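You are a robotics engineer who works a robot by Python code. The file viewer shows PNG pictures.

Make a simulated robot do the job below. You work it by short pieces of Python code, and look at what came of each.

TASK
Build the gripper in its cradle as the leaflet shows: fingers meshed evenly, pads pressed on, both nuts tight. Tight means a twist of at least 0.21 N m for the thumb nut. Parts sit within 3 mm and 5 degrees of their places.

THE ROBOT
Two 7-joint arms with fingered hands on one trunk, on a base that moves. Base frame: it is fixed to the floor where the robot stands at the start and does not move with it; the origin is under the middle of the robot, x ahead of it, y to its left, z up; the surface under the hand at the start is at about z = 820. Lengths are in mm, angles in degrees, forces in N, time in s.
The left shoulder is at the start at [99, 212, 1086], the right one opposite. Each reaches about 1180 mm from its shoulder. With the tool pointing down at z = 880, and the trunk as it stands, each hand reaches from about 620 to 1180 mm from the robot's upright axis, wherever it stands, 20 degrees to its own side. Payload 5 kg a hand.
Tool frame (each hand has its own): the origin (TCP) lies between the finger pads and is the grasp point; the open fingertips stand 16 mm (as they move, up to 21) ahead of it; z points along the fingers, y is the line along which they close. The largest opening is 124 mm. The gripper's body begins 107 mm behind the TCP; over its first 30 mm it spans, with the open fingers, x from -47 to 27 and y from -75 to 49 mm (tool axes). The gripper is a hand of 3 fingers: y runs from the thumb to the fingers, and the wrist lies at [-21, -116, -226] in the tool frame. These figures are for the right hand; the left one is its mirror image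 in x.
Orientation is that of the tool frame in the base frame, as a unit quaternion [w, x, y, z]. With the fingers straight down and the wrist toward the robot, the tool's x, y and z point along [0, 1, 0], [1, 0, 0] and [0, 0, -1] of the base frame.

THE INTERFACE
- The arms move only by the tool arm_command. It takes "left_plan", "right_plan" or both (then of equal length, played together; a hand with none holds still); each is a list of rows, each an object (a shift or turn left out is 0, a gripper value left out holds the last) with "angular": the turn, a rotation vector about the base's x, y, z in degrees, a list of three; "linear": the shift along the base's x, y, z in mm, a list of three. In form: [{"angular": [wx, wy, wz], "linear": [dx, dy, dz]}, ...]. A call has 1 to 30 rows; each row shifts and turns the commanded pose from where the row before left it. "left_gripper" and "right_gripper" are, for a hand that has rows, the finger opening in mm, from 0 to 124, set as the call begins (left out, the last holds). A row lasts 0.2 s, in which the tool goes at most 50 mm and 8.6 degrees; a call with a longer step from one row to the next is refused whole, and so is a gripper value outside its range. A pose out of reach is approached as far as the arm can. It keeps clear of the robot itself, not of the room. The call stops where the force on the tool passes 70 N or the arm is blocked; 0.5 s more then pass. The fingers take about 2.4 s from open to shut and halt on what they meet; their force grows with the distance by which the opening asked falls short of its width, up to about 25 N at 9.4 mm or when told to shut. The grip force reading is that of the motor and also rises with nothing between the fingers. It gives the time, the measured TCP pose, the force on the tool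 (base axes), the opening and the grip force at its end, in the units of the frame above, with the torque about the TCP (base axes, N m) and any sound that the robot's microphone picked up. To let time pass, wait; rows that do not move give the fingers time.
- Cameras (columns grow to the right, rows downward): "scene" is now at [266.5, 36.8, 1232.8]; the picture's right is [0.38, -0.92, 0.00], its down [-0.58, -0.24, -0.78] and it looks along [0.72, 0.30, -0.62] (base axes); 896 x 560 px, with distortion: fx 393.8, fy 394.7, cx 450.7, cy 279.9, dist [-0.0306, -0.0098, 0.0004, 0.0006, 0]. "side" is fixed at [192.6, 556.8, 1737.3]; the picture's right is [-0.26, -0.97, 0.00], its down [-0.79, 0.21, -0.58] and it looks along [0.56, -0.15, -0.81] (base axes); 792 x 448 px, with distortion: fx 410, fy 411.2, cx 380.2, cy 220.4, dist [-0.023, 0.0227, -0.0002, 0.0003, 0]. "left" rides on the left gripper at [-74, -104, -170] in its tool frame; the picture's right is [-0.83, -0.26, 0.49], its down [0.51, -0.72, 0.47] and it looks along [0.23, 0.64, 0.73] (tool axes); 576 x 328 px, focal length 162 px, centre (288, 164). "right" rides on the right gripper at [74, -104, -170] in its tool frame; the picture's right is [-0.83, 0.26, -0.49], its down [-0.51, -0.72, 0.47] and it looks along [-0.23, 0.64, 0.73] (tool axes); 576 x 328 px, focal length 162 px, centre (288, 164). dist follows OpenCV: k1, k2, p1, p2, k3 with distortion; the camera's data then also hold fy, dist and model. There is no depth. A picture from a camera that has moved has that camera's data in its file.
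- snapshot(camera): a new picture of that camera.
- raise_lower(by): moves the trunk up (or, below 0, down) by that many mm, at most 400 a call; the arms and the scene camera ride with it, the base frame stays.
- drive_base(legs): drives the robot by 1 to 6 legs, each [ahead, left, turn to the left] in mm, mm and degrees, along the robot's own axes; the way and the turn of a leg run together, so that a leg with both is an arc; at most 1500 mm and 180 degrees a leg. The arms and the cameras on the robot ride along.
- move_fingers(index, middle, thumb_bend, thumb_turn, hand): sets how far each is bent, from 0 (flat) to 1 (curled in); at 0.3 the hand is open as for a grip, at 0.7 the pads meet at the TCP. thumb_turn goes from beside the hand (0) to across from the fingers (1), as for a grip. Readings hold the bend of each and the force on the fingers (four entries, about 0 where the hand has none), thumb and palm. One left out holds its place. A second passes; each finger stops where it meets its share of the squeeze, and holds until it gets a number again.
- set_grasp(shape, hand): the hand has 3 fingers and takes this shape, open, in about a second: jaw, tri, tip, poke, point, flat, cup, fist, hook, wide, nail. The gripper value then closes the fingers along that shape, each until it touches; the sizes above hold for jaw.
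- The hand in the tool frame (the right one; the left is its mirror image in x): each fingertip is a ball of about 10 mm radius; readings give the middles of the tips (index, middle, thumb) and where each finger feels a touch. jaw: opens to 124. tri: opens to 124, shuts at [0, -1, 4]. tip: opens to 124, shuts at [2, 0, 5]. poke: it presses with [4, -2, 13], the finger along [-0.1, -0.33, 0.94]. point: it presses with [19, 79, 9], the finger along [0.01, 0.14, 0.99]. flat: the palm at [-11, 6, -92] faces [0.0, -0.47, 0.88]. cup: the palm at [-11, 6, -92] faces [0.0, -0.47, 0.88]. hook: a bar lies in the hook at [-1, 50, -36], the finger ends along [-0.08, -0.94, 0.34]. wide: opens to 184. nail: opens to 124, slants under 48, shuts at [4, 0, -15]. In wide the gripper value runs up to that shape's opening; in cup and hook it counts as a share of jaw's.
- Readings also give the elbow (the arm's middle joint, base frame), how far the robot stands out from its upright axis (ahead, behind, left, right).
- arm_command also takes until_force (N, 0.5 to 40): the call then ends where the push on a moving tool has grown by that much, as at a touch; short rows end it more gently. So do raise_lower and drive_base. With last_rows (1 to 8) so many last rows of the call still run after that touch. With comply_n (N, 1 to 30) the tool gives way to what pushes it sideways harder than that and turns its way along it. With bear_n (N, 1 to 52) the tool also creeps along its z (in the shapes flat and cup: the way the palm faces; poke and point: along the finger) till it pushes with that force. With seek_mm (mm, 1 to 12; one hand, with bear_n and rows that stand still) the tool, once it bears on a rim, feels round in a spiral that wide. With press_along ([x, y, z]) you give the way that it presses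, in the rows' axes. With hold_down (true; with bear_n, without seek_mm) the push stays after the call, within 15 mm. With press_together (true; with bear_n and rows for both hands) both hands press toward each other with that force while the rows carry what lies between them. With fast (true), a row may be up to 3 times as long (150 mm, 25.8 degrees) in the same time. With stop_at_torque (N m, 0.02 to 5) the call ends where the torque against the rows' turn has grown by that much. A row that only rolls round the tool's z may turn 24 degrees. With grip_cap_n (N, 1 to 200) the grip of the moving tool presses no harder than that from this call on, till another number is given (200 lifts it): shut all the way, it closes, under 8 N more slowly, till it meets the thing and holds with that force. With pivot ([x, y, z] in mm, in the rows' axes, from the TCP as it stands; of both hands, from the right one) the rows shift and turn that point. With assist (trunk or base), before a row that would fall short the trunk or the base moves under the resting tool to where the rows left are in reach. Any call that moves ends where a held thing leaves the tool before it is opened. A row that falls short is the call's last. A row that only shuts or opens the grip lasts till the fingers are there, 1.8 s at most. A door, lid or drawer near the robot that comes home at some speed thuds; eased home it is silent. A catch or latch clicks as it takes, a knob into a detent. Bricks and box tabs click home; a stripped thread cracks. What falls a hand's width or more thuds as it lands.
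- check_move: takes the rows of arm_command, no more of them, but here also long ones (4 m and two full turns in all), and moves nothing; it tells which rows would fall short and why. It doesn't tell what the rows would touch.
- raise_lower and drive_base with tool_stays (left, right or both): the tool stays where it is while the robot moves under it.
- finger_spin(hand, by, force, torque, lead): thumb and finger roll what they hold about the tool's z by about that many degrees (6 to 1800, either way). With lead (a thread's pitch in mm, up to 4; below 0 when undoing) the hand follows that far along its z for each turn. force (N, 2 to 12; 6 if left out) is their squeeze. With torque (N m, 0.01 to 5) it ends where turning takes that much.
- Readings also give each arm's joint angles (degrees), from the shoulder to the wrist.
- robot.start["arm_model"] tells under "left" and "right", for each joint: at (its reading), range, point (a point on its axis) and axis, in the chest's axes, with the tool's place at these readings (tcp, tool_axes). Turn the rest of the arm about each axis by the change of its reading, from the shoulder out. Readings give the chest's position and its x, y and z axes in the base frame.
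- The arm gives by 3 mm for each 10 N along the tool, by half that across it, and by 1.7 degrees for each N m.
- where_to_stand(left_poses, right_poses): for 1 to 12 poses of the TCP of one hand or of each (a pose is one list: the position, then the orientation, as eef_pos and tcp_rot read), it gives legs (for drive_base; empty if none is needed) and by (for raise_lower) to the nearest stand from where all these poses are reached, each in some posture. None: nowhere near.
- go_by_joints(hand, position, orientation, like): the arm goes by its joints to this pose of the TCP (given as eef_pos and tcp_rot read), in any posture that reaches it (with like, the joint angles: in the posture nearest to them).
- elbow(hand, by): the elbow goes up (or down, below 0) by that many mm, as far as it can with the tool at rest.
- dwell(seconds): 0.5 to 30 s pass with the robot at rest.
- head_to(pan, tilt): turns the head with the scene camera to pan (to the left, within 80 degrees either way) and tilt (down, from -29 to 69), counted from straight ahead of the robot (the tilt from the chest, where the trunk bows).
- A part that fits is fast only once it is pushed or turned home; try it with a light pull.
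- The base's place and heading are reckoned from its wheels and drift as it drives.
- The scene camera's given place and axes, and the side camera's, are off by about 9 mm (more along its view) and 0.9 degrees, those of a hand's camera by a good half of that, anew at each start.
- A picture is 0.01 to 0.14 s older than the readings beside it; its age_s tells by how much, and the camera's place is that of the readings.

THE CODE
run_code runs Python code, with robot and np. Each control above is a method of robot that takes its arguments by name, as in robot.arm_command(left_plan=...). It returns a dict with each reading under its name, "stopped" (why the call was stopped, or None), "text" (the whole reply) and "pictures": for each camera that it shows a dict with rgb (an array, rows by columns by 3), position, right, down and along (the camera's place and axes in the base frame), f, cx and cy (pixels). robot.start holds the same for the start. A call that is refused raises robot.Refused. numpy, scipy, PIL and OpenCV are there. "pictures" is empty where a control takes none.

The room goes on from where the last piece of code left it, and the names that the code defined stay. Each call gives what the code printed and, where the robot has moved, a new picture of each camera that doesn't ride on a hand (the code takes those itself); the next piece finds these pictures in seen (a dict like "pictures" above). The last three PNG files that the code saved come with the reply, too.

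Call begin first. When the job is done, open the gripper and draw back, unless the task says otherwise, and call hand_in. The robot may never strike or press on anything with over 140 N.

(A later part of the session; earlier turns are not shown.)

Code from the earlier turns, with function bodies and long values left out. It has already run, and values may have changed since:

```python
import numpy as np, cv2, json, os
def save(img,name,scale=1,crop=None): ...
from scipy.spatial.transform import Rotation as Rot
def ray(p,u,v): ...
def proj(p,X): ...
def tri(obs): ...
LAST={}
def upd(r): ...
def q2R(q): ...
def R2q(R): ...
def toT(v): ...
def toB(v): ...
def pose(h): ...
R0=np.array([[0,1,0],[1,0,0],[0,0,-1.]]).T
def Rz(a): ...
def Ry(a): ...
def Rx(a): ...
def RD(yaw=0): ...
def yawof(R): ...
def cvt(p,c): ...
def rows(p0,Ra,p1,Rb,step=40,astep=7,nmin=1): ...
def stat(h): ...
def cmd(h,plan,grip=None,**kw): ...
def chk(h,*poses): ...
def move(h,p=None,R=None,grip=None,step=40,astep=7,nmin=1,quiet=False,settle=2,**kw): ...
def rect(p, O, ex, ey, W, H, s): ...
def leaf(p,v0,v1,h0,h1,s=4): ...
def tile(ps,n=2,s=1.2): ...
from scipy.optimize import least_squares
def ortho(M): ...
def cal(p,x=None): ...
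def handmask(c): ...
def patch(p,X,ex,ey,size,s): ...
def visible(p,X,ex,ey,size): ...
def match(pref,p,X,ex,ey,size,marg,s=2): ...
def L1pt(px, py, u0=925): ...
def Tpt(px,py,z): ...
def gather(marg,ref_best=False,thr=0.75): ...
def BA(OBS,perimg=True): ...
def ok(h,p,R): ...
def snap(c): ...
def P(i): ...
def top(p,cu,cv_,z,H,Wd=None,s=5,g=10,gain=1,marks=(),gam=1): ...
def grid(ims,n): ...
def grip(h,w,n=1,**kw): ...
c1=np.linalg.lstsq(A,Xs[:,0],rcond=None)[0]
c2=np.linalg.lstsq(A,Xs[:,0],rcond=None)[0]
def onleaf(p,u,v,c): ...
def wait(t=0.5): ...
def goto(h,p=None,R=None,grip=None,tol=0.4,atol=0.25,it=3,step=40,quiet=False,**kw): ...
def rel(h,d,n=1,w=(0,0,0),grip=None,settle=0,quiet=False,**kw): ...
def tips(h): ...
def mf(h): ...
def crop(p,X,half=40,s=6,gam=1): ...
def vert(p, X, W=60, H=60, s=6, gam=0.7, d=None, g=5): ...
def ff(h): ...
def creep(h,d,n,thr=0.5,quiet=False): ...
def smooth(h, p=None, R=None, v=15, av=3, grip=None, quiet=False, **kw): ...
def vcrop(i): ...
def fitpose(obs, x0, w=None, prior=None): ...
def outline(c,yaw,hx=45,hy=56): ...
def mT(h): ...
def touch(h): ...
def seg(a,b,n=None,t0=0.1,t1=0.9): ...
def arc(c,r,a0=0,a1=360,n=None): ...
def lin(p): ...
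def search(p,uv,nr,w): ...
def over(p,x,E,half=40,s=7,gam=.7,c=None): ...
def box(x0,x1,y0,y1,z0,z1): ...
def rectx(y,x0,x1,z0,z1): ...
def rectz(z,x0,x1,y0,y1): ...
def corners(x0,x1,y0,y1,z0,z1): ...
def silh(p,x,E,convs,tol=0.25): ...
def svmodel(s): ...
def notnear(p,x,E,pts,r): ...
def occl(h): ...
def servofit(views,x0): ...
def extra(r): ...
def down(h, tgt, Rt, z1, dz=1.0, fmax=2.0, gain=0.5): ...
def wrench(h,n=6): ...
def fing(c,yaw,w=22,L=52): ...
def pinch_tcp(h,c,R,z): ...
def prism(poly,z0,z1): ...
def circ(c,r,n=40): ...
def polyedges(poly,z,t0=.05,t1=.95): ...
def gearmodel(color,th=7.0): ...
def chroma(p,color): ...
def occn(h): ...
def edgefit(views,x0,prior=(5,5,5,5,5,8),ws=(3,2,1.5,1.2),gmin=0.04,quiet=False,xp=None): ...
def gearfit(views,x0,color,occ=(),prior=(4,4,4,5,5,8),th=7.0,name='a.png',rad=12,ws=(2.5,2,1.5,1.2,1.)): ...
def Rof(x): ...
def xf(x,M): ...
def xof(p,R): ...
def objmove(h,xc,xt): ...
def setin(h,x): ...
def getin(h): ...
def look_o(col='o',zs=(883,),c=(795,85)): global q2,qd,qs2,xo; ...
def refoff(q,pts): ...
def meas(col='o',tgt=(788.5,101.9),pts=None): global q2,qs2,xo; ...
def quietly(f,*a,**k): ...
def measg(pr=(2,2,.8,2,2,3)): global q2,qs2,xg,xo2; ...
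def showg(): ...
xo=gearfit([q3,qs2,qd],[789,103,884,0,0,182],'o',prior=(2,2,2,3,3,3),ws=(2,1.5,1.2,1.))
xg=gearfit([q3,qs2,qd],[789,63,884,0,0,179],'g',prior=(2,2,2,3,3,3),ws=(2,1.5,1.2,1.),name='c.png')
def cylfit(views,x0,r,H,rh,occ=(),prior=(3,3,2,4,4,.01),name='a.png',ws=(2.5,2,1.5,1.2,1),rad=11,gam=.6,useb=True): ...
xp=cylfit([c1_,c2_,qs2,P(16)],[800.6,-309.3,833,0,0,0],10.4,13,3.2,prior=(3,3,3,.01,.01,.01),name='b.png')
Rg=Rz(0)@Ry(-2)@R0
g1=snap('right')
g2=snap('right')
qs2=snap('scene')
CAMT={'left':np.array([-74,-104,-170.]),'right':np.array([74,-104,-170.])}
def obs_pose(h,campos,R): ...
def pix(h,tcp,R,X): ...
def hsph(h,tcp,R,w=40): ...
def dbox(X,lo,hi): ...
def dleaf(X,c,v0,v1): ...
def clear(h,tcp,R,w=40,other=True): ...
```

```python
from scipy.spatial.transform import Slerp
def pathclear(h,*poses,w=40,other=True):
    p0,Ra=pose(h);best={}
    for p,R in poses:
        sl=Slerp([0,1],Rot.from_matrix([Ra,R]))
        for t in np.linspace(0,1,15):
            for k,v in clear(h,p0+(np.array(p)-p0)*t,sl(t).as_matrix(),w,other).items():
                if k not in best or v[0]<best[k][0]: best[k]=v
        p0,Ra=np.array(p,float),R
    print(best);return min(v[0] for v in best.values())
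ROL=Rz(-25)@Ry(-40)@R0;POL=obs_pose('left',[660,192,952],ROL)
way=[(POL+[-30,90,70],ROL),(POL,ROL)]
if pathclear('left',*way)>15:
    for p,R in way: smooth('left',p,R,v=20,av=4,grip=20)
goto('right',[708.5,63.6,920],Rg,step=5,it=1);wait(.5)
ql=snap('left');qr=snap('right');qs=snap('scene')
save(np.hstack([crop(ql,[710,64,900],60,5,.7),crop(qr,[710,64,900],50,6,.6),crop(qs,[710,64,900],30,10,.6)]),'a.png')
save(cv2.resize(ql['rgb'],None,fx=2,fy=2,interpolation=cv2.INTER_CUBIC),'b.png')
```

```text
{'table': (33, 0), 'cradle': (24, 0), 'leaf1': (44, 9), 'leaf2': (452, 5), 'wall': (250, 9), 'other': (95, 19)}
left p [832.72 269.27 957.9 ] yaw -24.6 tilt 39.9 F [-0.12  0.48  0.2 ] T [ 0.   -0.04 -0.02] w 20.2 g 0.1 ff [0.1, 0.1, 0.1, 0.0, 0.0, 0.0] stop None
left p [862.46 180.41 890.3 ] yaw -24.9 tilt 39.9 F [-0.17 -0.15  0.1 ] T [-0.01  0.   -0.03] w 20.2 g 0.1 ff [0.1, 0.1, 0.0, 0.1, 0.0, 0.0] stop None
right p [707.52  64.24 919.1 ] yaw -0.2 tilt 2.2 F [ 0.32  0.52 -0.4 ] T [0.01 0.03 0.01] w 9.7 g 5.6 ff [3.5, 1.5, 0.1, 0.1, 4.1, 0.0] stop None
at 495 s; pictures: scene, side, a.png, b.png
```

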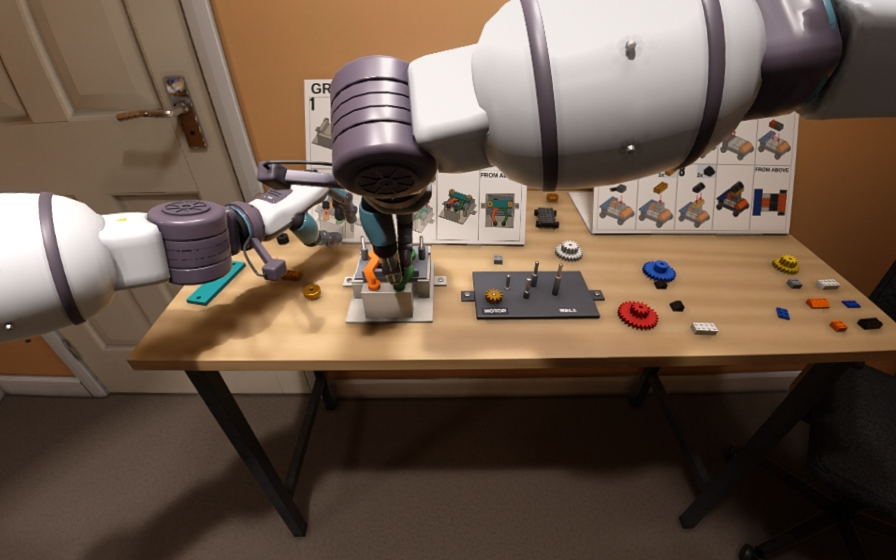

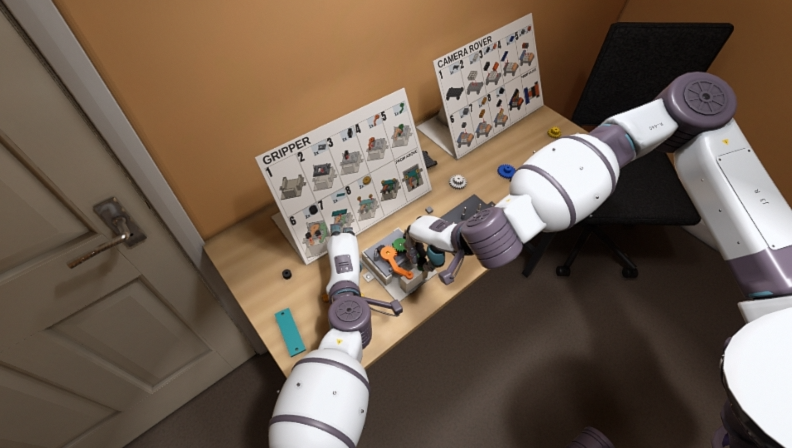

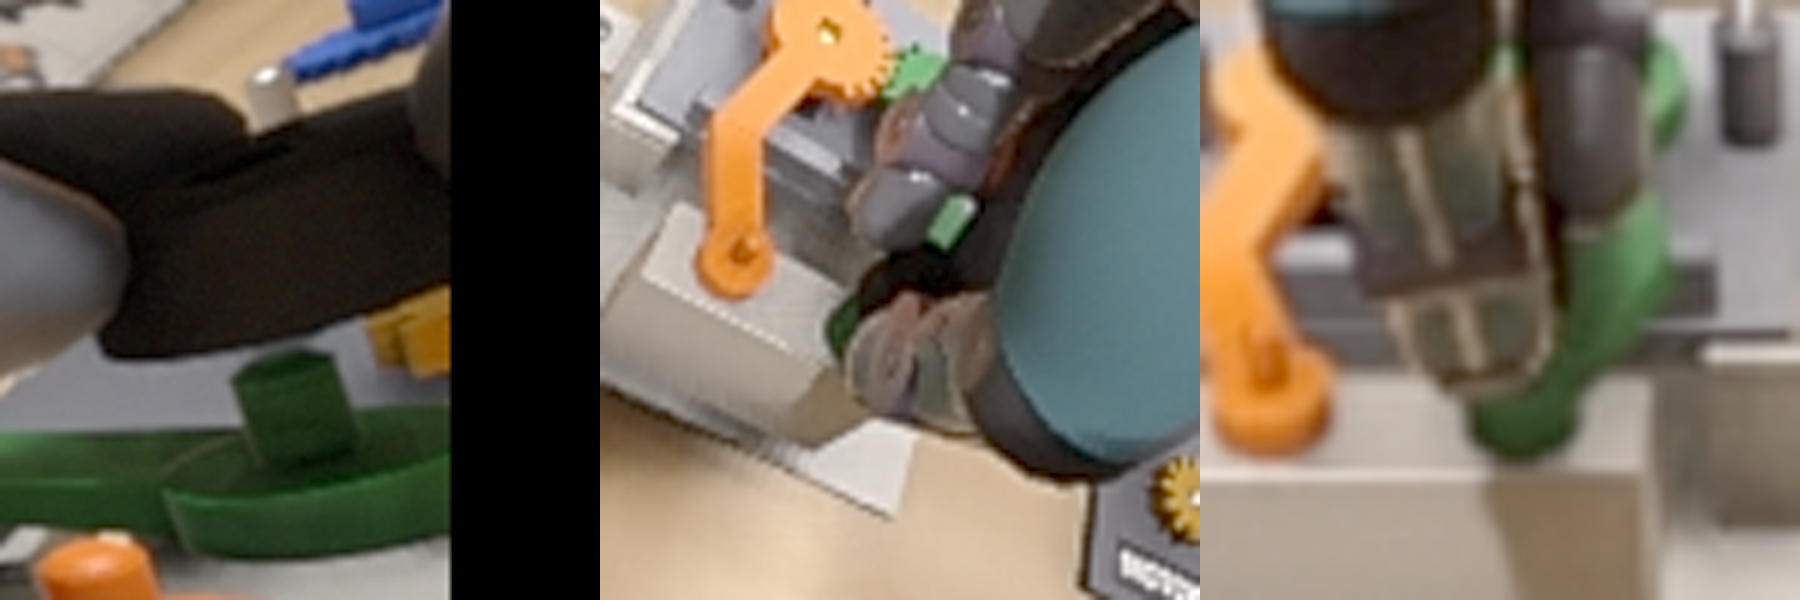

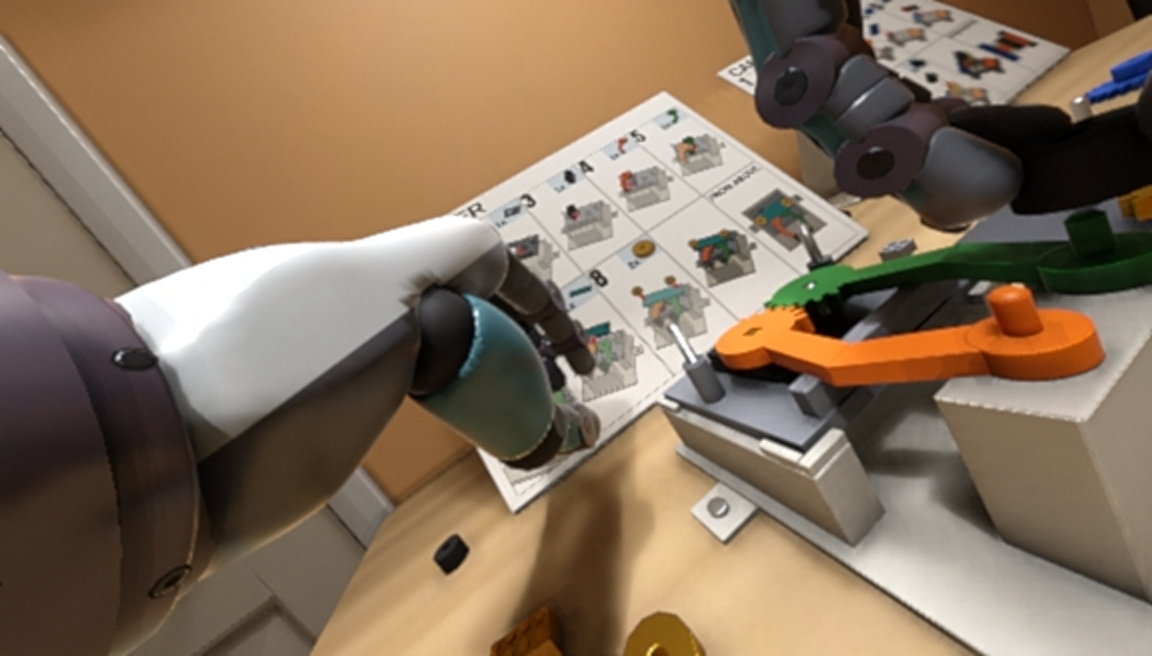

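```python
ROL=Rz(-33)@Ry(-42)@R0;POL=obs_pose('left',[665,208,955],ROL)
print(pix('left',POL,ROL,[710,63.6,897]))
if pathclear('left',(POL,ROL),w=20)>12: smooth('left',POL,ROL,v=8,av=3)
wait(.5)
def virt(p,X,size=60,s=8,gam=.6,pts=None):
    # upright view centred on X, plane normal to the line of sight
    X=np.array(X,float);d=X-p['position'];d/=np.linalg.norm(d)
    ex=np.cross(d,[0,0,1]);ex/=np.linalg.norm(ex);ey=np.cross(d,ex);O=X-(ex+ey)*size/2
    im=rect(p,O,ex,ey,size,size,s);im=np.clip(255*(im/255.)**gam,0,255).astype(np.uint8).copy()
    if pts is not None:
        for Y in pts:
            r=Y-p['position'];Y2=p['position']+r*((X-p['position'])@d)/(r@d)-O
            cv2.circle(im,(int(round((Y2@ex*s-.5)*16)),int(round((Y2@ey*s-.5)*16))),14,(255,0,255),-1,cv2.LINE_AA,4)
    return im
ql=snap('left');qr=snap('right');qs=snap('scene')
p=pose('right')[0];x0=[p[0]+1,p[1],p[2]-3.5,0,0,0]
Ec=np.vstack([arc((0,0,0),10.4),arc((0,0,-13),10.4)]);pin=np.vstack([arc((710.3,63.6,894),3),arc((710.3,63.6,884),9),arc((710.3,99.8,894),3),arc((710.3,99.8,884),9)])[:,:3]
save(np.hstack([virt(q,[710,64,900],60,8,pts=np.vstack([xf(x0,Ec[:,:3]),pin])) for q in(ql,qr,qs)]),'a.png')
print(touch('right'),LAST['right_fingertips'])
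```

```text
[501.04 119.17  96.61]
{'table': (41, 0), 'cradle': (11, 0), 'leaf1': (48, 9), 'leaf2': (442, 5), 'wall': (254, 9), 'other': (89, 19)}
right_touch: [[8.7, 7.4, 5.3], [-5.9, 9.9, 5.1], [-1.4, -8.8, 3.8]] [[12.5, 13.9, 5.3], [-11.7, 14.3, 5.0], [0.3, -17.1, 4.1]]
at 495 s; pictures: scene, side, a.png
```

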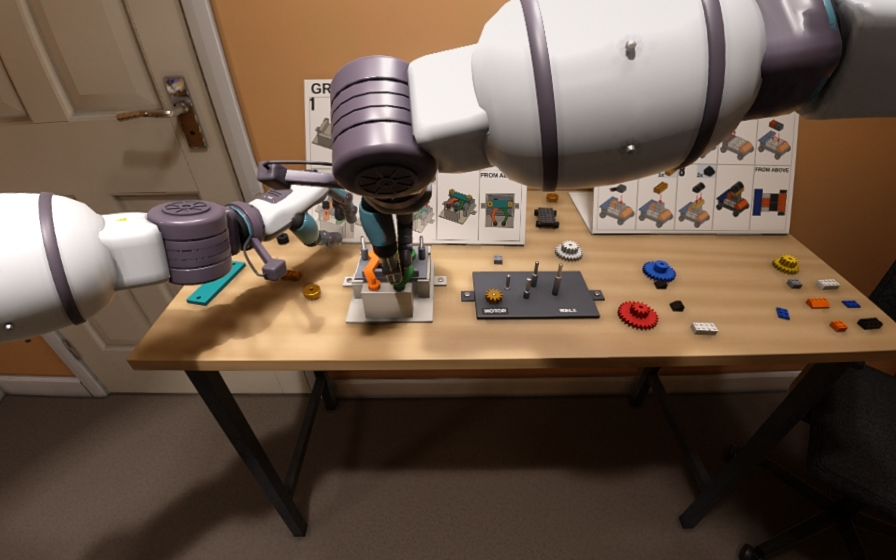

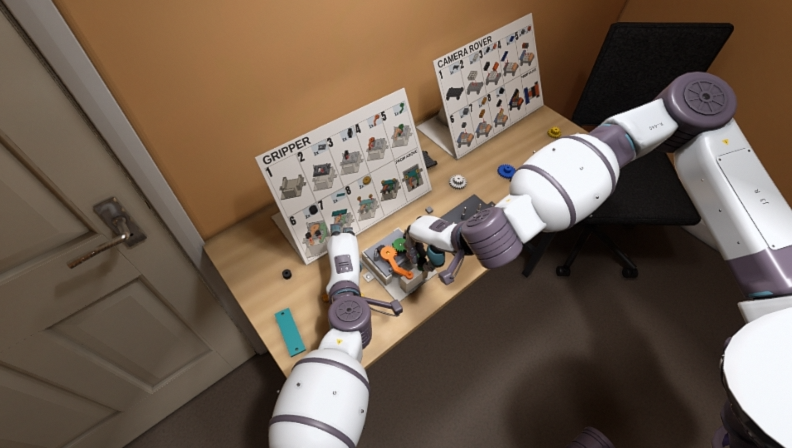

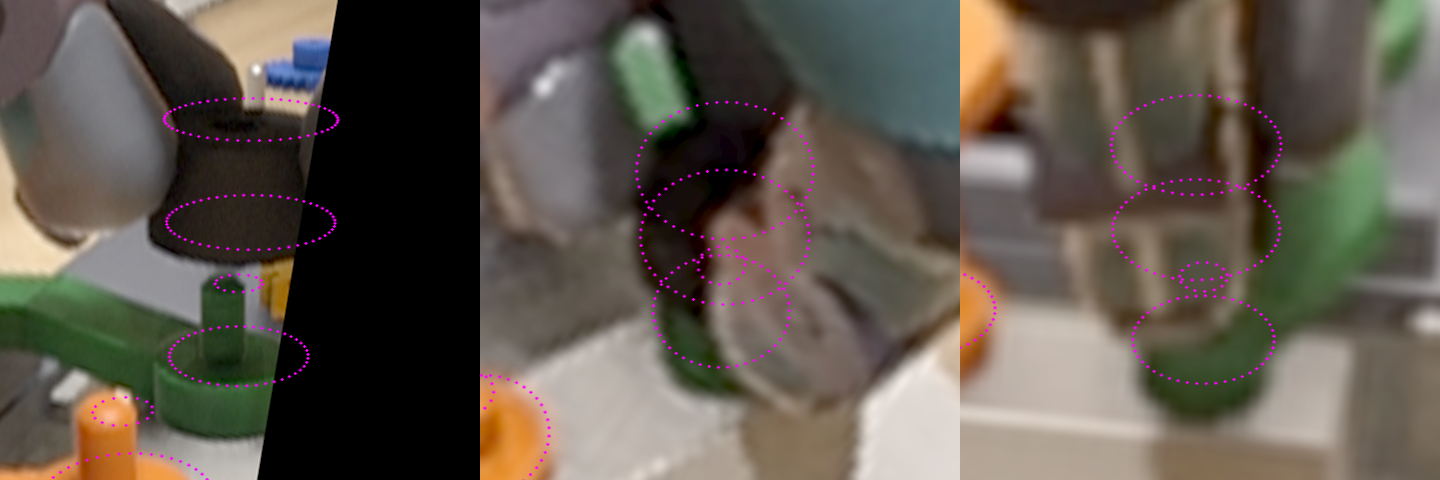

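```python
smooth('left',POL+[0,4,2],ROL,v=8,av=3);wait(.5)
def topedges(color,teeth=True):
    E,cv_,hole=gearmodel(color,7);Et=E[E[:,2]==0];k=np.ones(len(Et),bool)
    for V_ in cv_[:-1]:
        h=cv2.convexHull(V_[:,:2].astype(np.float32));k&=np.array([cv2.pointPolygonTest(h,(float(a),float(b)),True)<.2 for a,b in Et[:,:2]])
    Et=Et[k];return Et[~((np.abs(Et[:,0]-45.3)<1.2)&(np.abs(np.abs(Et[:,1])-13)<5))]
def world(x,E): return np.c_[xf(x,E[:,:3]),E[:,3:]@Rof(x).T]
def inimg(q,E):
    uv=proj(q,E[:,:3]);H_,W_=q['rgb'].shape[:2];k=(uv[:,0]>4)&(uv[:,0]<W_-5)&(uv[:,1]>4)&(uv[:,1]<H_-5)&((E[:,:3]-q['position'])@q['along']>10)
    return E[k]
def sidelines(q,c,r,z0,z1,n=5):
    d=q['position'][:2]-np.array(c[:2]);a=np.arctan2(d[1],d[0])
    return np.vstack([seg((c[0]+r*np.cos(t),c[1]+r*np.sin(t),z0),(c[0]+r*np.cos(t),c[1]+r*np.sin(t),z1),n=n) for t in(a+np.pi/2,a-np.pi/2)])
def regview(q,E,w0=4):
    E=inimg(q,E);t=np.zeros(3)
    sc=np.median(q['f']/((E[:,:3]-q['position'])@q['along']))
    for w in(w0*sc,2.5*sc,max(1.5,sc),max(1.2,.8*sc)):
        uv=proj(q,E[:,:3]+t);tg=proj(q,E[:,:3]+t+.1*E[:,3:])-uv;tg/=np.linalg.norm(tg,axis=1)[:,None];nr=np.c_[-tg[:,1],tg[:,0]]
        d,g=search(q,uv,nr,w);T=uv+d[:,None]*nr;wt=np.clip(g/.12,0,1)
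        def res(t):
            r=((proj(q,E[:,:3]+t)-T)*nr).sum(1)*wt/.5;return np.r_[np.sign(r)*np.sqrt(np.log1p(r*r))*.5,t/1.2]
        t=least_squares(res,t).x
    p=dict(q);p['position']=q['position']-t;p['reg']=t;return p
def occj(h):
    p,R=pose(h);t=tips(h);o=list(t)
    for k in(10,20,30,45,60): o.append(t[2]+R@np.array([0,-.45,-.89])*k);o+= [t[j]+R@np.array([0,.45,-.89])*k for j in(0,1)]
    return o
XO=xo.copy();XG=xg.copy();print(XO,XG)
EO=topedges('o');EG=topedges('g')
def tipc(x): return xf(x,[[78.8,0,0]])[0]
def measpad(h,x0,tgt,refs,show=True,pins=()):
    global ql,qr,xp
    occ=occj(h);vs=[]
    for c in('left','right'):
        q=snap(c);E=np.vstack(refs+[sidelines(q,pc,2.7,pc[2]+2,pc[2]+8) for pc in pins]);E=E[notnear(q,np.zeros(6),E,occ+[np.array(x0[:3])-[0,0,6]],13)];vs.append(regview(q,E))
    ql,qr=vs
    xp=quietly(cylfit,vs,x0,10.4,13,0,occ,prior=(2,2,1.5,3,3,.01),ws=(4,3,2,1.5,1.2),rad=10.5,name='x.png')
    b=xf(xp,[[0,0,-13]])[0];e=b[:2]-tgt[:2];print('pad',xp,'bottom',b,'ERR',e,'reg',ql['reg'],qr['reg'])
    pts=np.vstack([xf(xp,Ec[:,:3]),arc(tgt+[0,0,9],2.7)[:,:3],arc(tgt,9)[:,:3]]+[r[:,:3] for r in refs])
    if show: save(np.hstack([virt(q,tgt+[0,0,12],70,9,pts=pts,gam=.55) for q in vs]),'a.png')
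    return e
p=pose('right')[0]
REFS=[world(XO,EO[EO[:,0]>22])]
e=measpad('right',[p[0]+1,p[1],p[2]-4,0,0,0],tipc(XG),REFS,pins=[tipc(XO)])
```

```text
left p [865.16 169.22 899.1 ] yaw -33.2 tilt 42.1 F [0.08 0.18 0.4 ] T [-0.01  0.02  0.  ] w 20.2 g 0.0 ff [0.0, 0.0, 0.1, 0.0, 0.0, 0.0] stop None
[788.6  102.9  884.34   0.2    0.19 182.18] [788.82  62.26 883.92  -1.46   0.35 178.87]
pad [707.4   66.25 915.91  -2.57   0.8    0.  ] bottom [707.22  65.67 902.92] ERR [-2.82  1.83] reg [ 1.86  2.18 -0.9 ] [-0.81  0.38 -0.28]
at 498 s; pictures: scene, side, x.png, a.png
```

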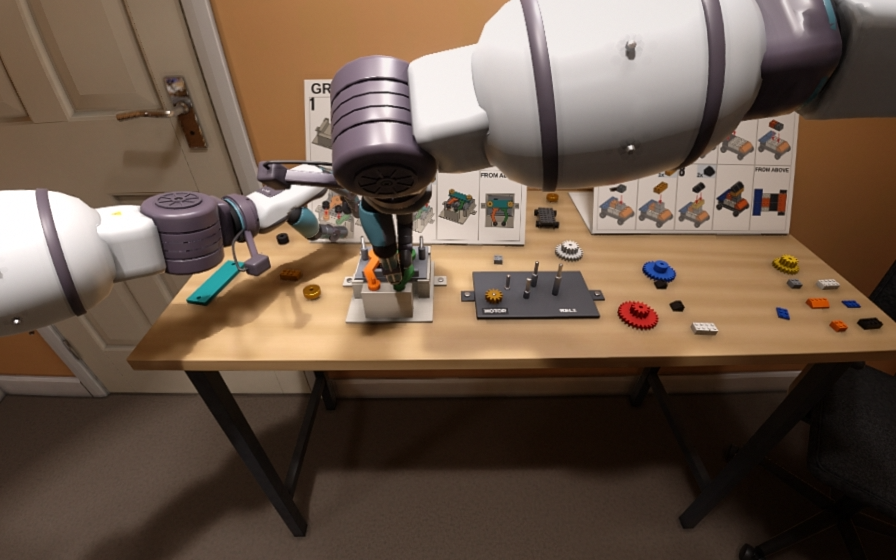

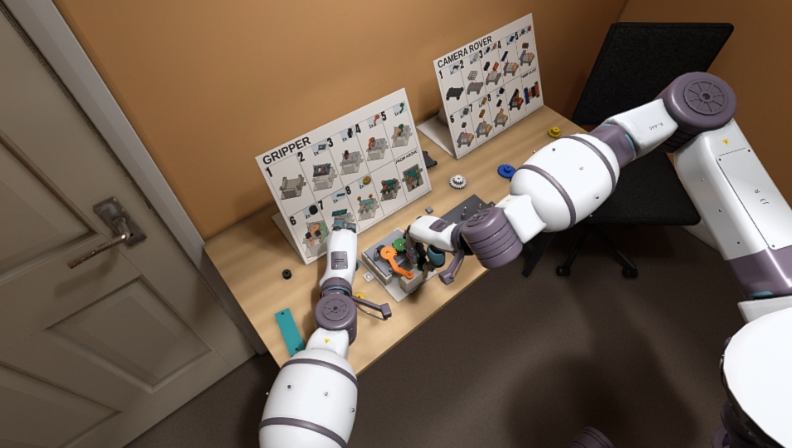

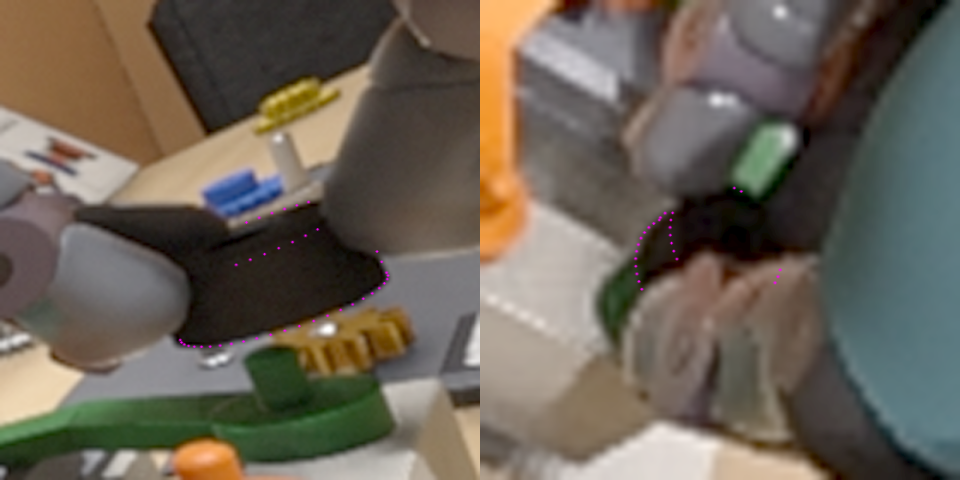

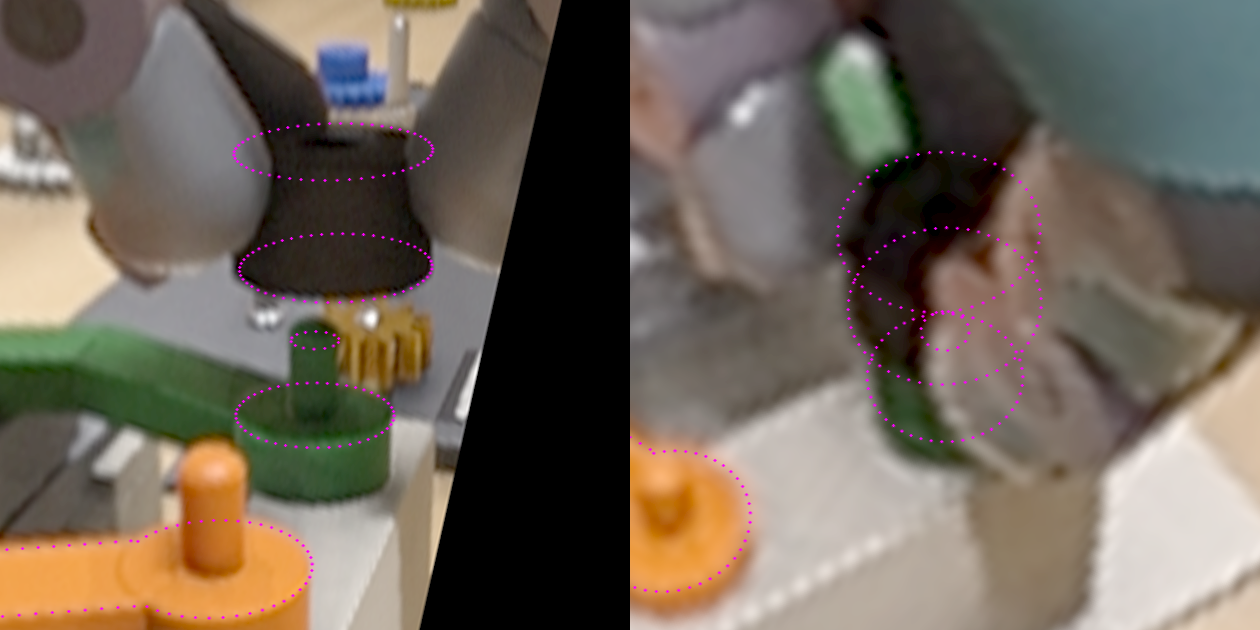

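```python
import re
src_r=10.7
def measpad(h,x0,tgt,refs,show=True,pins=()):
    global ql,qr,xp
    occ=occj(h);vs=[]
    for c in('left','right'):
        q=snap(c);E=np.vstack(refs+[sidelines(q,pc,2.7,pc[2]+2,pc[2]+8) for pc in pins]);E=E[notnear(q,np.zeros(6),E,occ+[np.array(x0[:3])-[0,0,6]],13)];vs.append(regview(q,E))
    ql,qr=vs
    xp=quietly(cylfit,vs,x0,src_r,13,0,occ,prior=(2,2,1.5,2,2,.01),ws=(4,3,2,1.5,1.2),rad=10.5,name='x.png')
    b=xf(xp,[[0,0,-13]])[0];e=b[:2]-tgt[:2];print('pad',xp[:5],'botz %.1f'%b[2],'ERR',e,'F',mf(h),'tcp',pose(h)[0])
    pts=np.vstack([xf(xp,Ec[:,:3]*[src_r/10.4,src_r/10.4,1]),arc(tgt+[0,0,9],2.7)[:,:3],arc(tgt,9)[:,:3]]+[r[:,:3] for r in refs])
    if show: save(np.hstack([virt(q,tgt+[0,0,12],70,9,pts=pts,gam=.55) for q in vs]),'a.png')
    return e
TG=tipc(XG)
def padstep(h,d,tgt,refs,pins):
    p0=pose(h)[0];rel(h,d,settle=4,quiet=True);x0=xp.copy();x0[:3]+=pose(h)[0]-p0
    return measpad(h,x0,tgt,refs,pins=pins)
e=np.array([-2.7,1.5])
for i in range(12):
    bz=xp[2]-13
    dz=-2.5 if bz>899.5 else (-1.2 if np.hypot(*e)<1.0 else 0)
    e=padstep('right',[-e[0]*.7,-e[1]*.7,dz],TG,REFS,[tipc(XO)])
    if mf('right')[2]>1.2 or xp[2]-13<890: break
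```

```text
pad [710.62  65.44 912.85  -2.97   0.51] botz 899.9 ERR [0.47 0.93] F [-0.03 -0.1  -0.27] tcp [707.57  64.11 916.7 ]
pad [708.85  63.76 910.45  -2.5    0.93] botz 897.5 ERR [-1.4  -0.64] F [ 0.01 -0.09 -0.23] tcp [707.21  62.2  913.8 ]
pad [711.52  64.49 910.46  -2.67   0.91] botz 897.5 ERR [1.27 0.05] F [-0.25  0.02  0.01] tcp [708.86  61.73 914.  ]
pad [709.27  64.82 910.44  -2.43   0.82] botz 897.4 ERR [-0.96  0.43] F [-0.27  0.02 -0.22] tcp [708.39  62.68 913.6 ]
pad [709.25  64.82 910.45  -2.2    0.7 ] botz 897.5 ERR [-0.94  0.49] F [-0.07 -0.16 -0.25] tcp [708.39  62.68 913.6 ]
pad [710.25  63.92 910.47  -2.15   0.76] botz 897.5 ERR [ 0.04 -0.4 ] F [-0.03  0.04 -0.14] tcp [710.12  61.64 914.  ]
pad [710.16  63.93 909.45  -2.27   0.4 ] botz 896.5 ERR [ 0.04 -0.42] F [-0.01  0.18 -0.01] tcp [710.61  62.3  912.8 ]
pad [710.39  64.33 908.48  -3.96  -0.37] botz 895.5 ERR [ 0.44 -0.4 ] F [0.14 0.22 0.02] tcp [710.1   61.86 912.6 ]
pad [710.59  63.86 907.02  -3.28   0.2 ] botz 894.0 ERR [ 0.51 -0.73] F [ 0.27 -0.08 -0.14] tcp [710.4   62.06 909.8 ]
pad [710.48  65.14 905.19  -2.98   0.34] botz 892.2 ERR [0.37 0.63] F [-0.43 -0.01 -0.04] tcp [709.06  61.97 908.4 ]
pad [710.53  65.   905.08  -2.8    0.49] botz 892.1 ERR [0.39 0.53] F [-0.34 -0.2   0.08] tcp [709.06  61.97 908.4 ]
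pad [710.36  63.91 902.9   -3.21   0.39] botz 889.9 ERR [ 0.23 -0.65] F [-0.03  0.22  0.1 ] tcp [710.72  62.04 906.2 ]
at 511 s; pictures: scene, side, x.png, a.png
```

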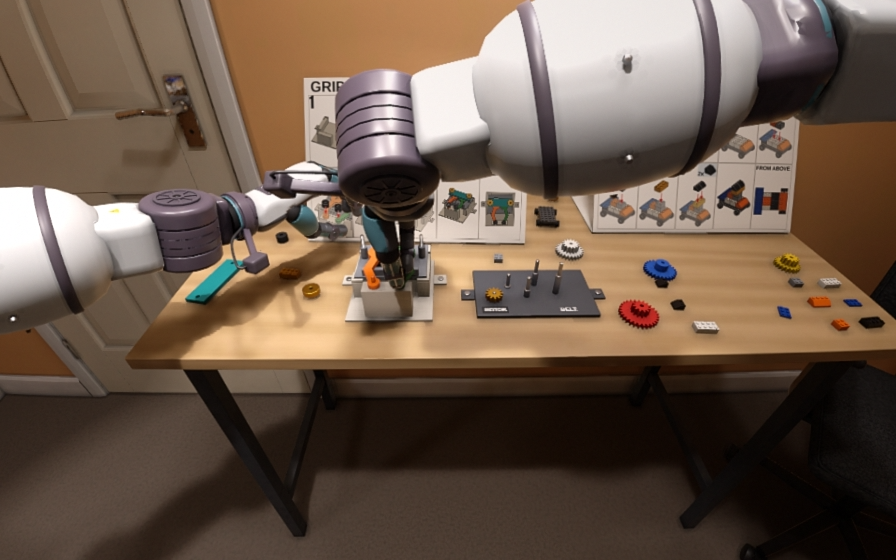

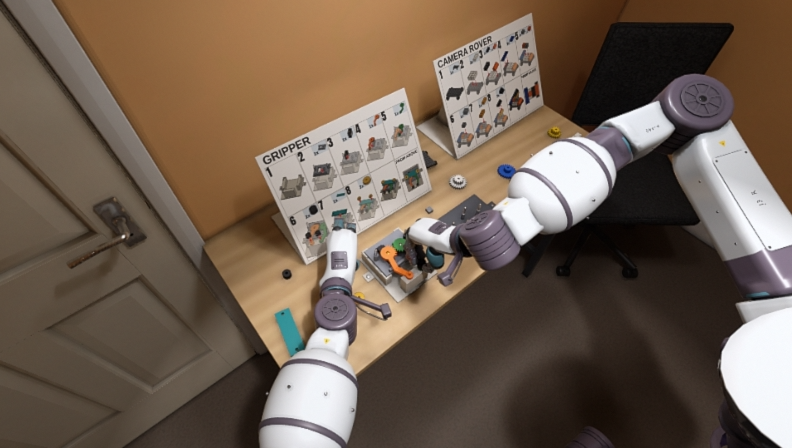

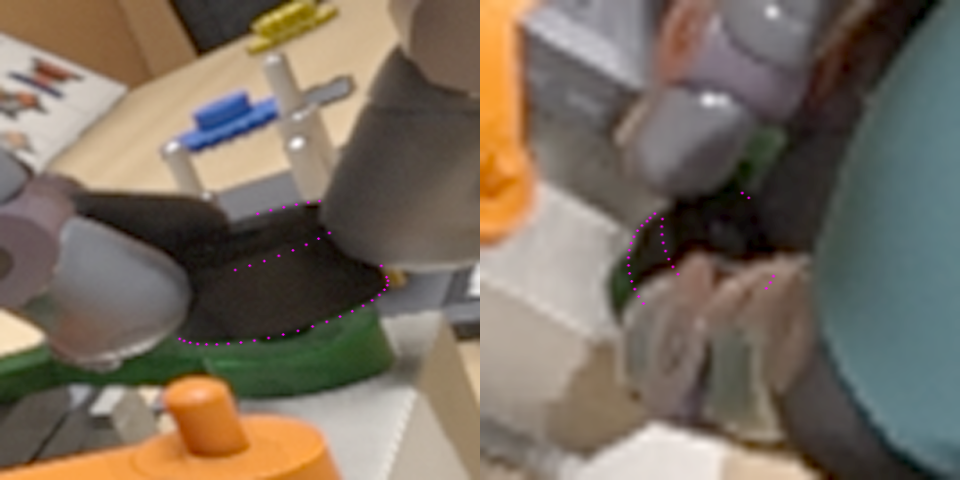

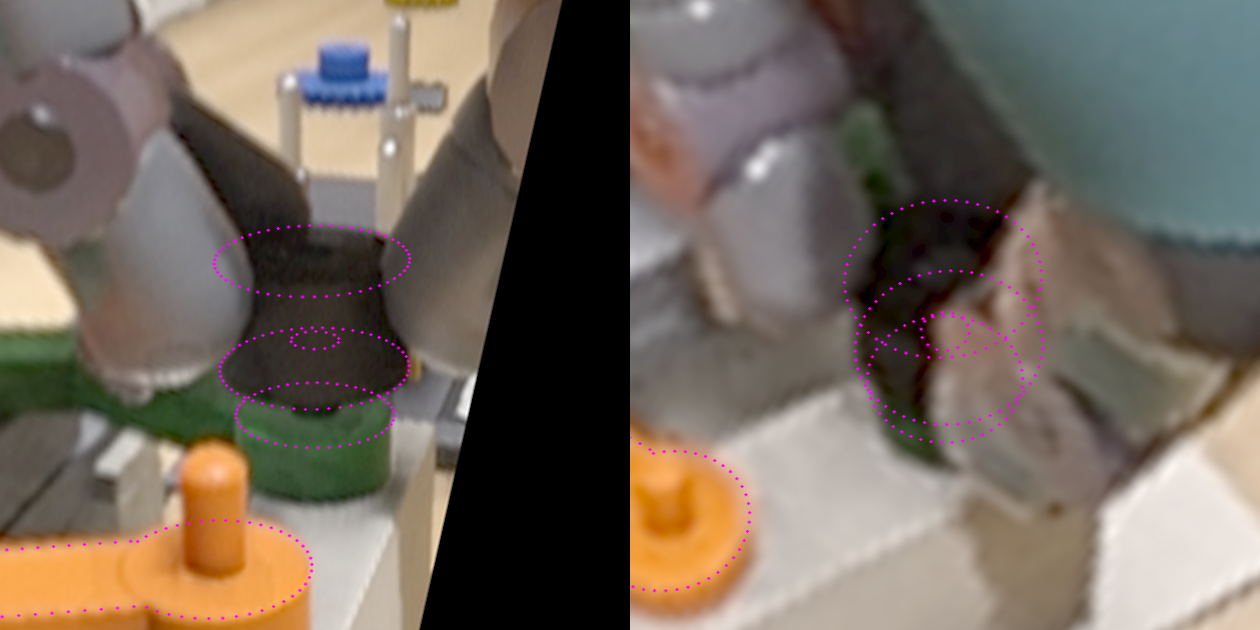

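```python
import inspect
print(pose('right'), pose('left'))
print(XO,XG,TG,xp)
```

```text
(array([710.72,  62.04, 906.2 ]), array([[ 0.  ,  1.  ,  0.04],
       [ 1.  , -0.  ,  0.  ],
       [ 0.  ,  0.04, -1.  ]])) (array([865.07, 169.25, 899.5 ]), array([[ 0.55,  0.62,  0.56],
       [ 0.84, -0.41, -0.37],
       [-0.  ,  0.67, -0.74]]))
[788.6  102.9  884.34   0.2    0.19 182.18] [788.82  62.26 883.92  -1.46   0.35 178.87] [710.03  63.84 884.36] [710.36  63.91 902.9   -3.21   0.39   0.  ]
at 511 s; pictures: none, as the robot has not moved
```

```python
wait(0.5)
e=measpad('right',xp,TG,REFS,pins=[tipc(XO)])
e=padstep('right',[0,0,-2],TG,REFS,[tipc(XO)])
stat('right')
```

```text
pad [710.46  63.84 902.86  -3.56   0.2 ] botz 889.9 ERR [ 0.38 -0.8 ] F [-0.43 -0.17 -0.13] tcp [710.72  62.04 906.2 ]
pad [709.49  64.06 901.02  -3.66   0.28] botz 888.0 ERR [-0.61 -0.61] F [ 0.1   0.2  -0.13] tcp [709.25  63.19 904.1 ]
right p [709.25  63.19 904.1 ] yaw -0.0 tilt 2.2 F [-0.19 -0.46 -0.8 ] T [0.01 0.02 0.01] w 11.4 g 5.6 ff [3.8, 1.4, 0.0, 0.0, 4.3, 0.0] stop None
at 513 s; pictures: scene, side, x.png, a.png
```

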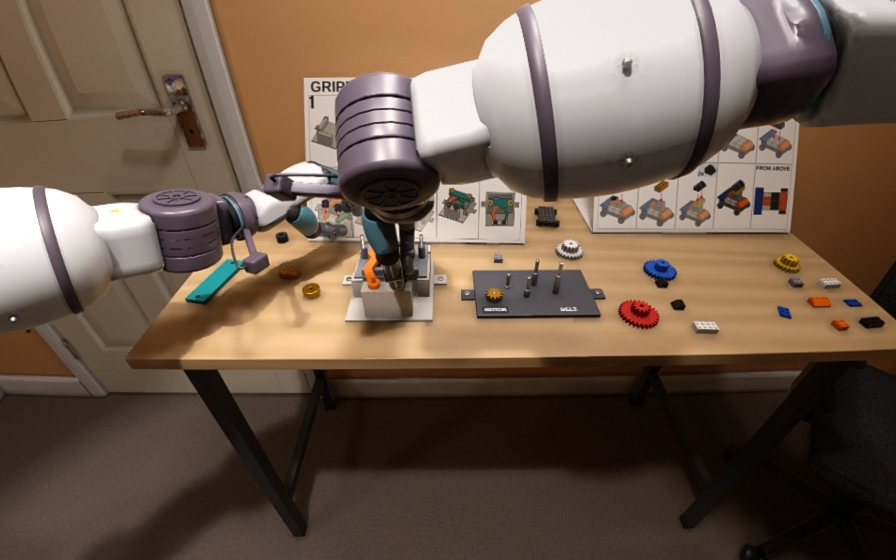

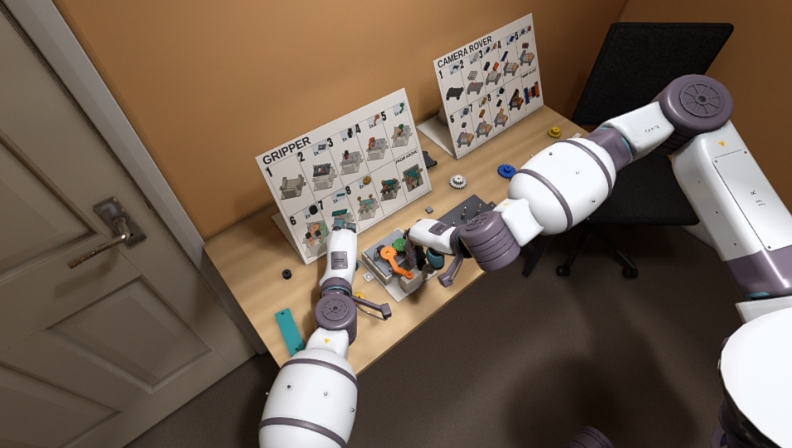

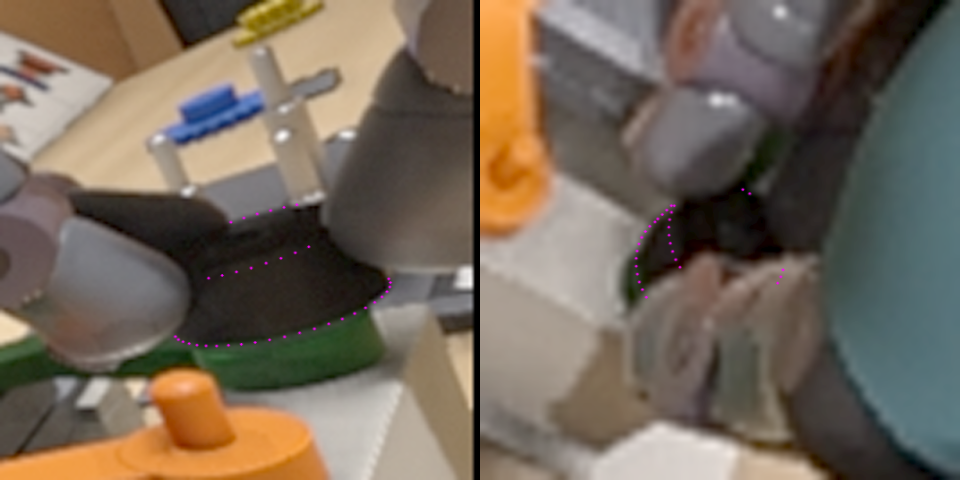

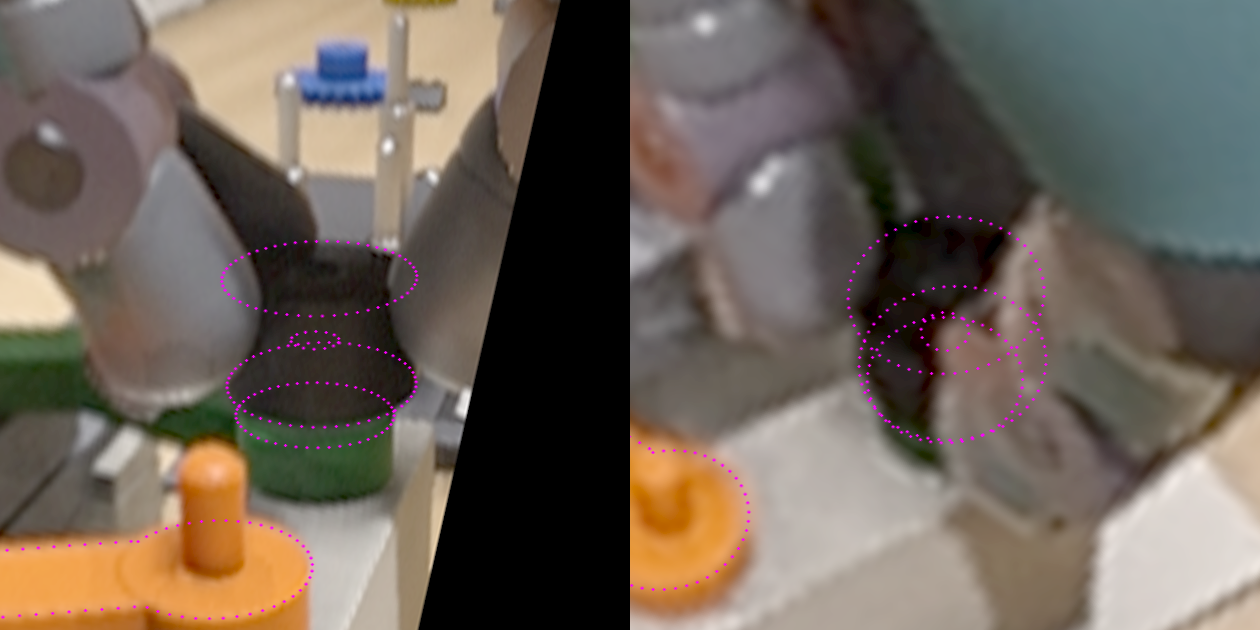

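```python
for i in range(5):
    p=pose('right')[0]
    d=np.clip((np.array([710.3,62.3,0])-p)*0.5,-.6,.6);d[2]=-1.2
    e=padstep('right',d,TG,REFS,[tipc(XO)]);print('   ff',ff('right'))
    if mf('right')[2]>2.0: break
```

```text
pad [710.3   63.99 899.94  -3.54   0.35] botz 887.0 ERR [ 0.18 -0.65] F [0.13 0.11 0.07] tcp [709.02  61.88 903.5 ]
   ff [3.7 1.5 0.  0.1 4.4 0.1]
pad [710.31  64.43 898.96  -3.96   0.63] botz 886.0 ERR [ 0.13 -0.3 ] F [-0.32 -0.19 -0.16] tcp [709.46  62.67 901.5 ]
   ff [3.8 1.5 0.  0.  4.3 0. ]
pad [711.71  63.27 898.19  -4.15   1.1 ] botz 885.2 ERR [ 1.43 -1.51] F [-1.05  0.38  0.53] tcp [710.08  61.55 901.  ]
   ff [3.5 1.3 0.  0.  4.8 0. ]
   >> heard: snap
pad [711.65  64.29 898.11  -4.73   0.67] botz 885.2 ERR [ 1.46 -0.62] F [-0.63 -0.15  2.8 ] tcp [709.5   62.76 901.7 ]
   ff [5.8 4.1 0.1 0.  6.4 0. ]
at 517 s; pictures: scene, side, x.png, a.png
```

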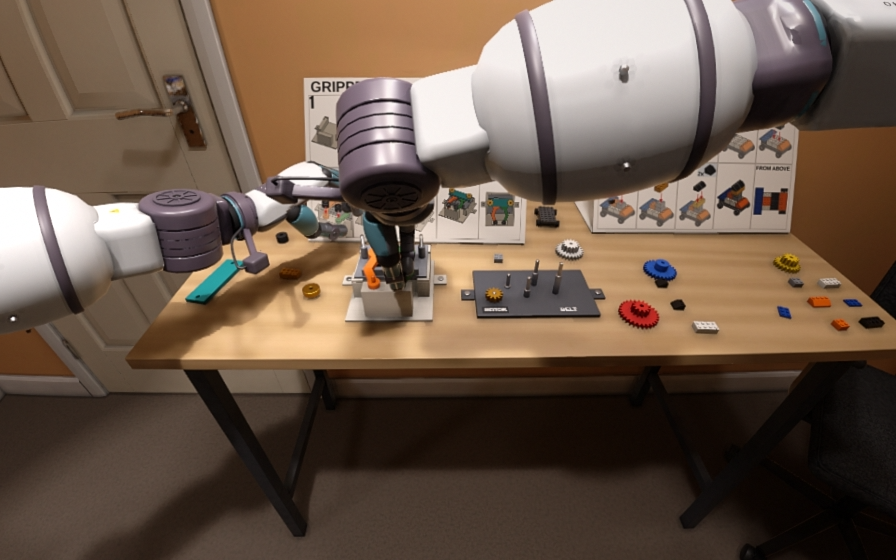

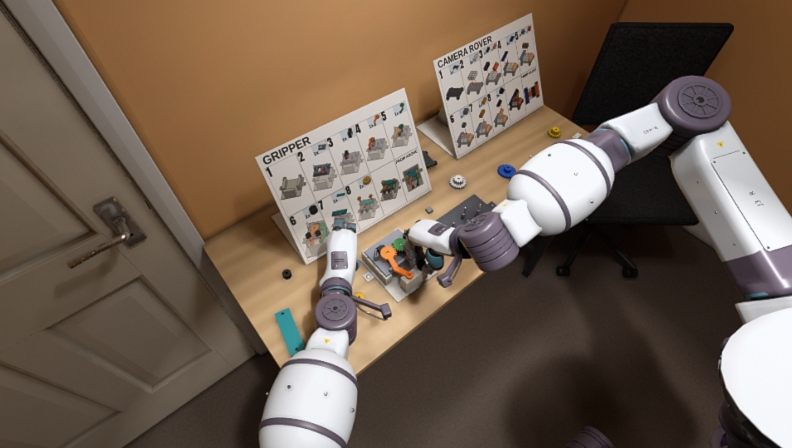

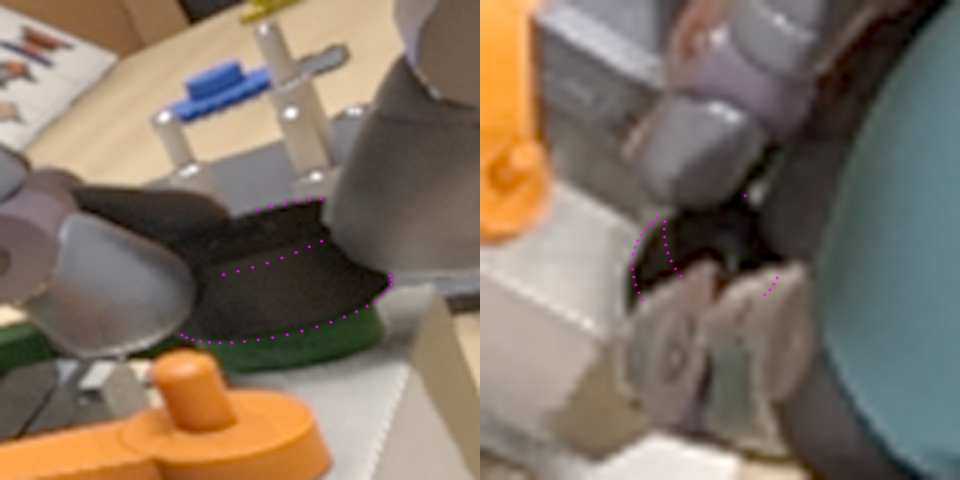

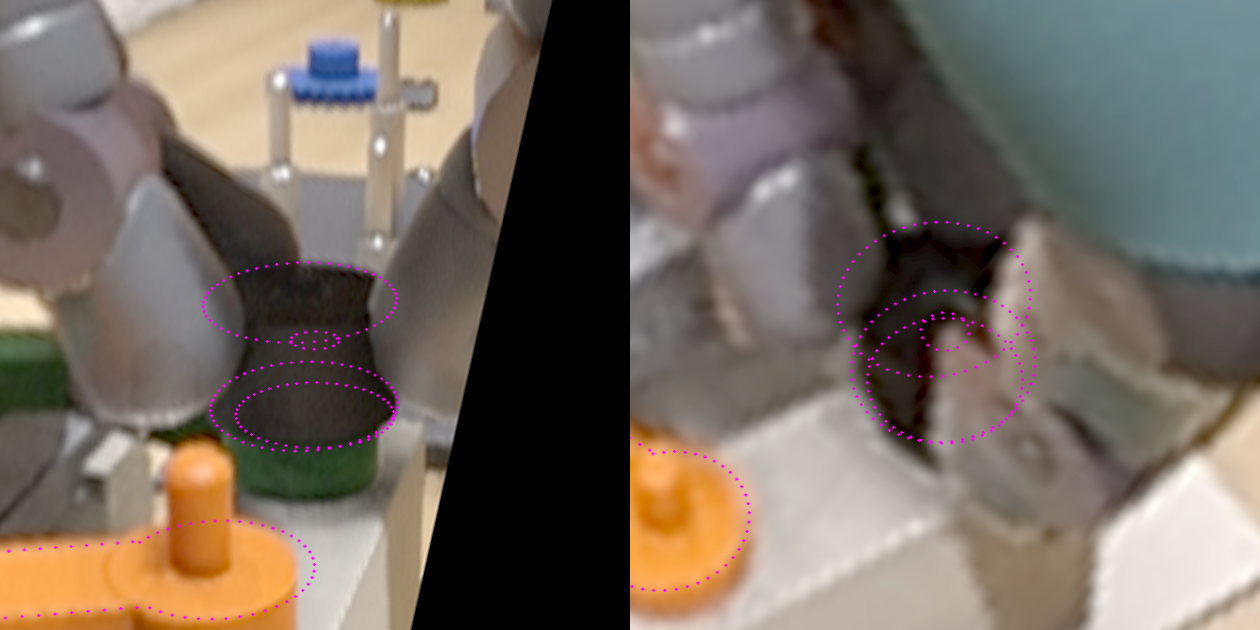

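```python
for i in range(3):
    e=padstep('right',[0,0,-1.0],TG,REFS,[tipc(XO)]);print('   ff',ff('right'),touch('right'))
    if mf('right')[2]>6.0: break
```

```text
pad [710.98  63.96 897.99  -4.85   0.48] botz 885.0 ERR [ 0.84 -0.98] F [-0.24 -0.08  2.68] tcp [709.46  62.67 901.7 ]
   ff [5.8 4.  0.  0.1 6.4 0. ] right_touch: [[7.2, 8.5, 4.3], [-5.3, 10.3, 7.5], [-1.3, -8.6, 4.0]]
pad [710.5   64.11 897.79  -4.68   0.76] botz 884.8 ERR [ 0.3  -0.79] F [-0.09 -0.13  4.03] tcp [709.46  62.67 901.5 ]
   ff [6.  4.5 0.  0.  6.3 0. ] right_touch: [[7.0, 7.9, 4.2], [-6.2, 9.9, 8.1], [-0.8, -8.7, 4.2]]
pad [710.47  64.1  897.78  -4.54   0.78] botz 884.8 ERR [ 0.26 -0.77] F [0.11 0.03 5.91] tcp [709.46  62.67 901.3 ]
   ff [6.1 4.6 0.  0.  6.5 0. ] right_touch: [[6.6, 8.4, 3.2], [-5.5, 10.2, 8.7], [-1.3, -9.4, 4.1]]
at 520 s; pictures: scene, side, x.png, a.png
```

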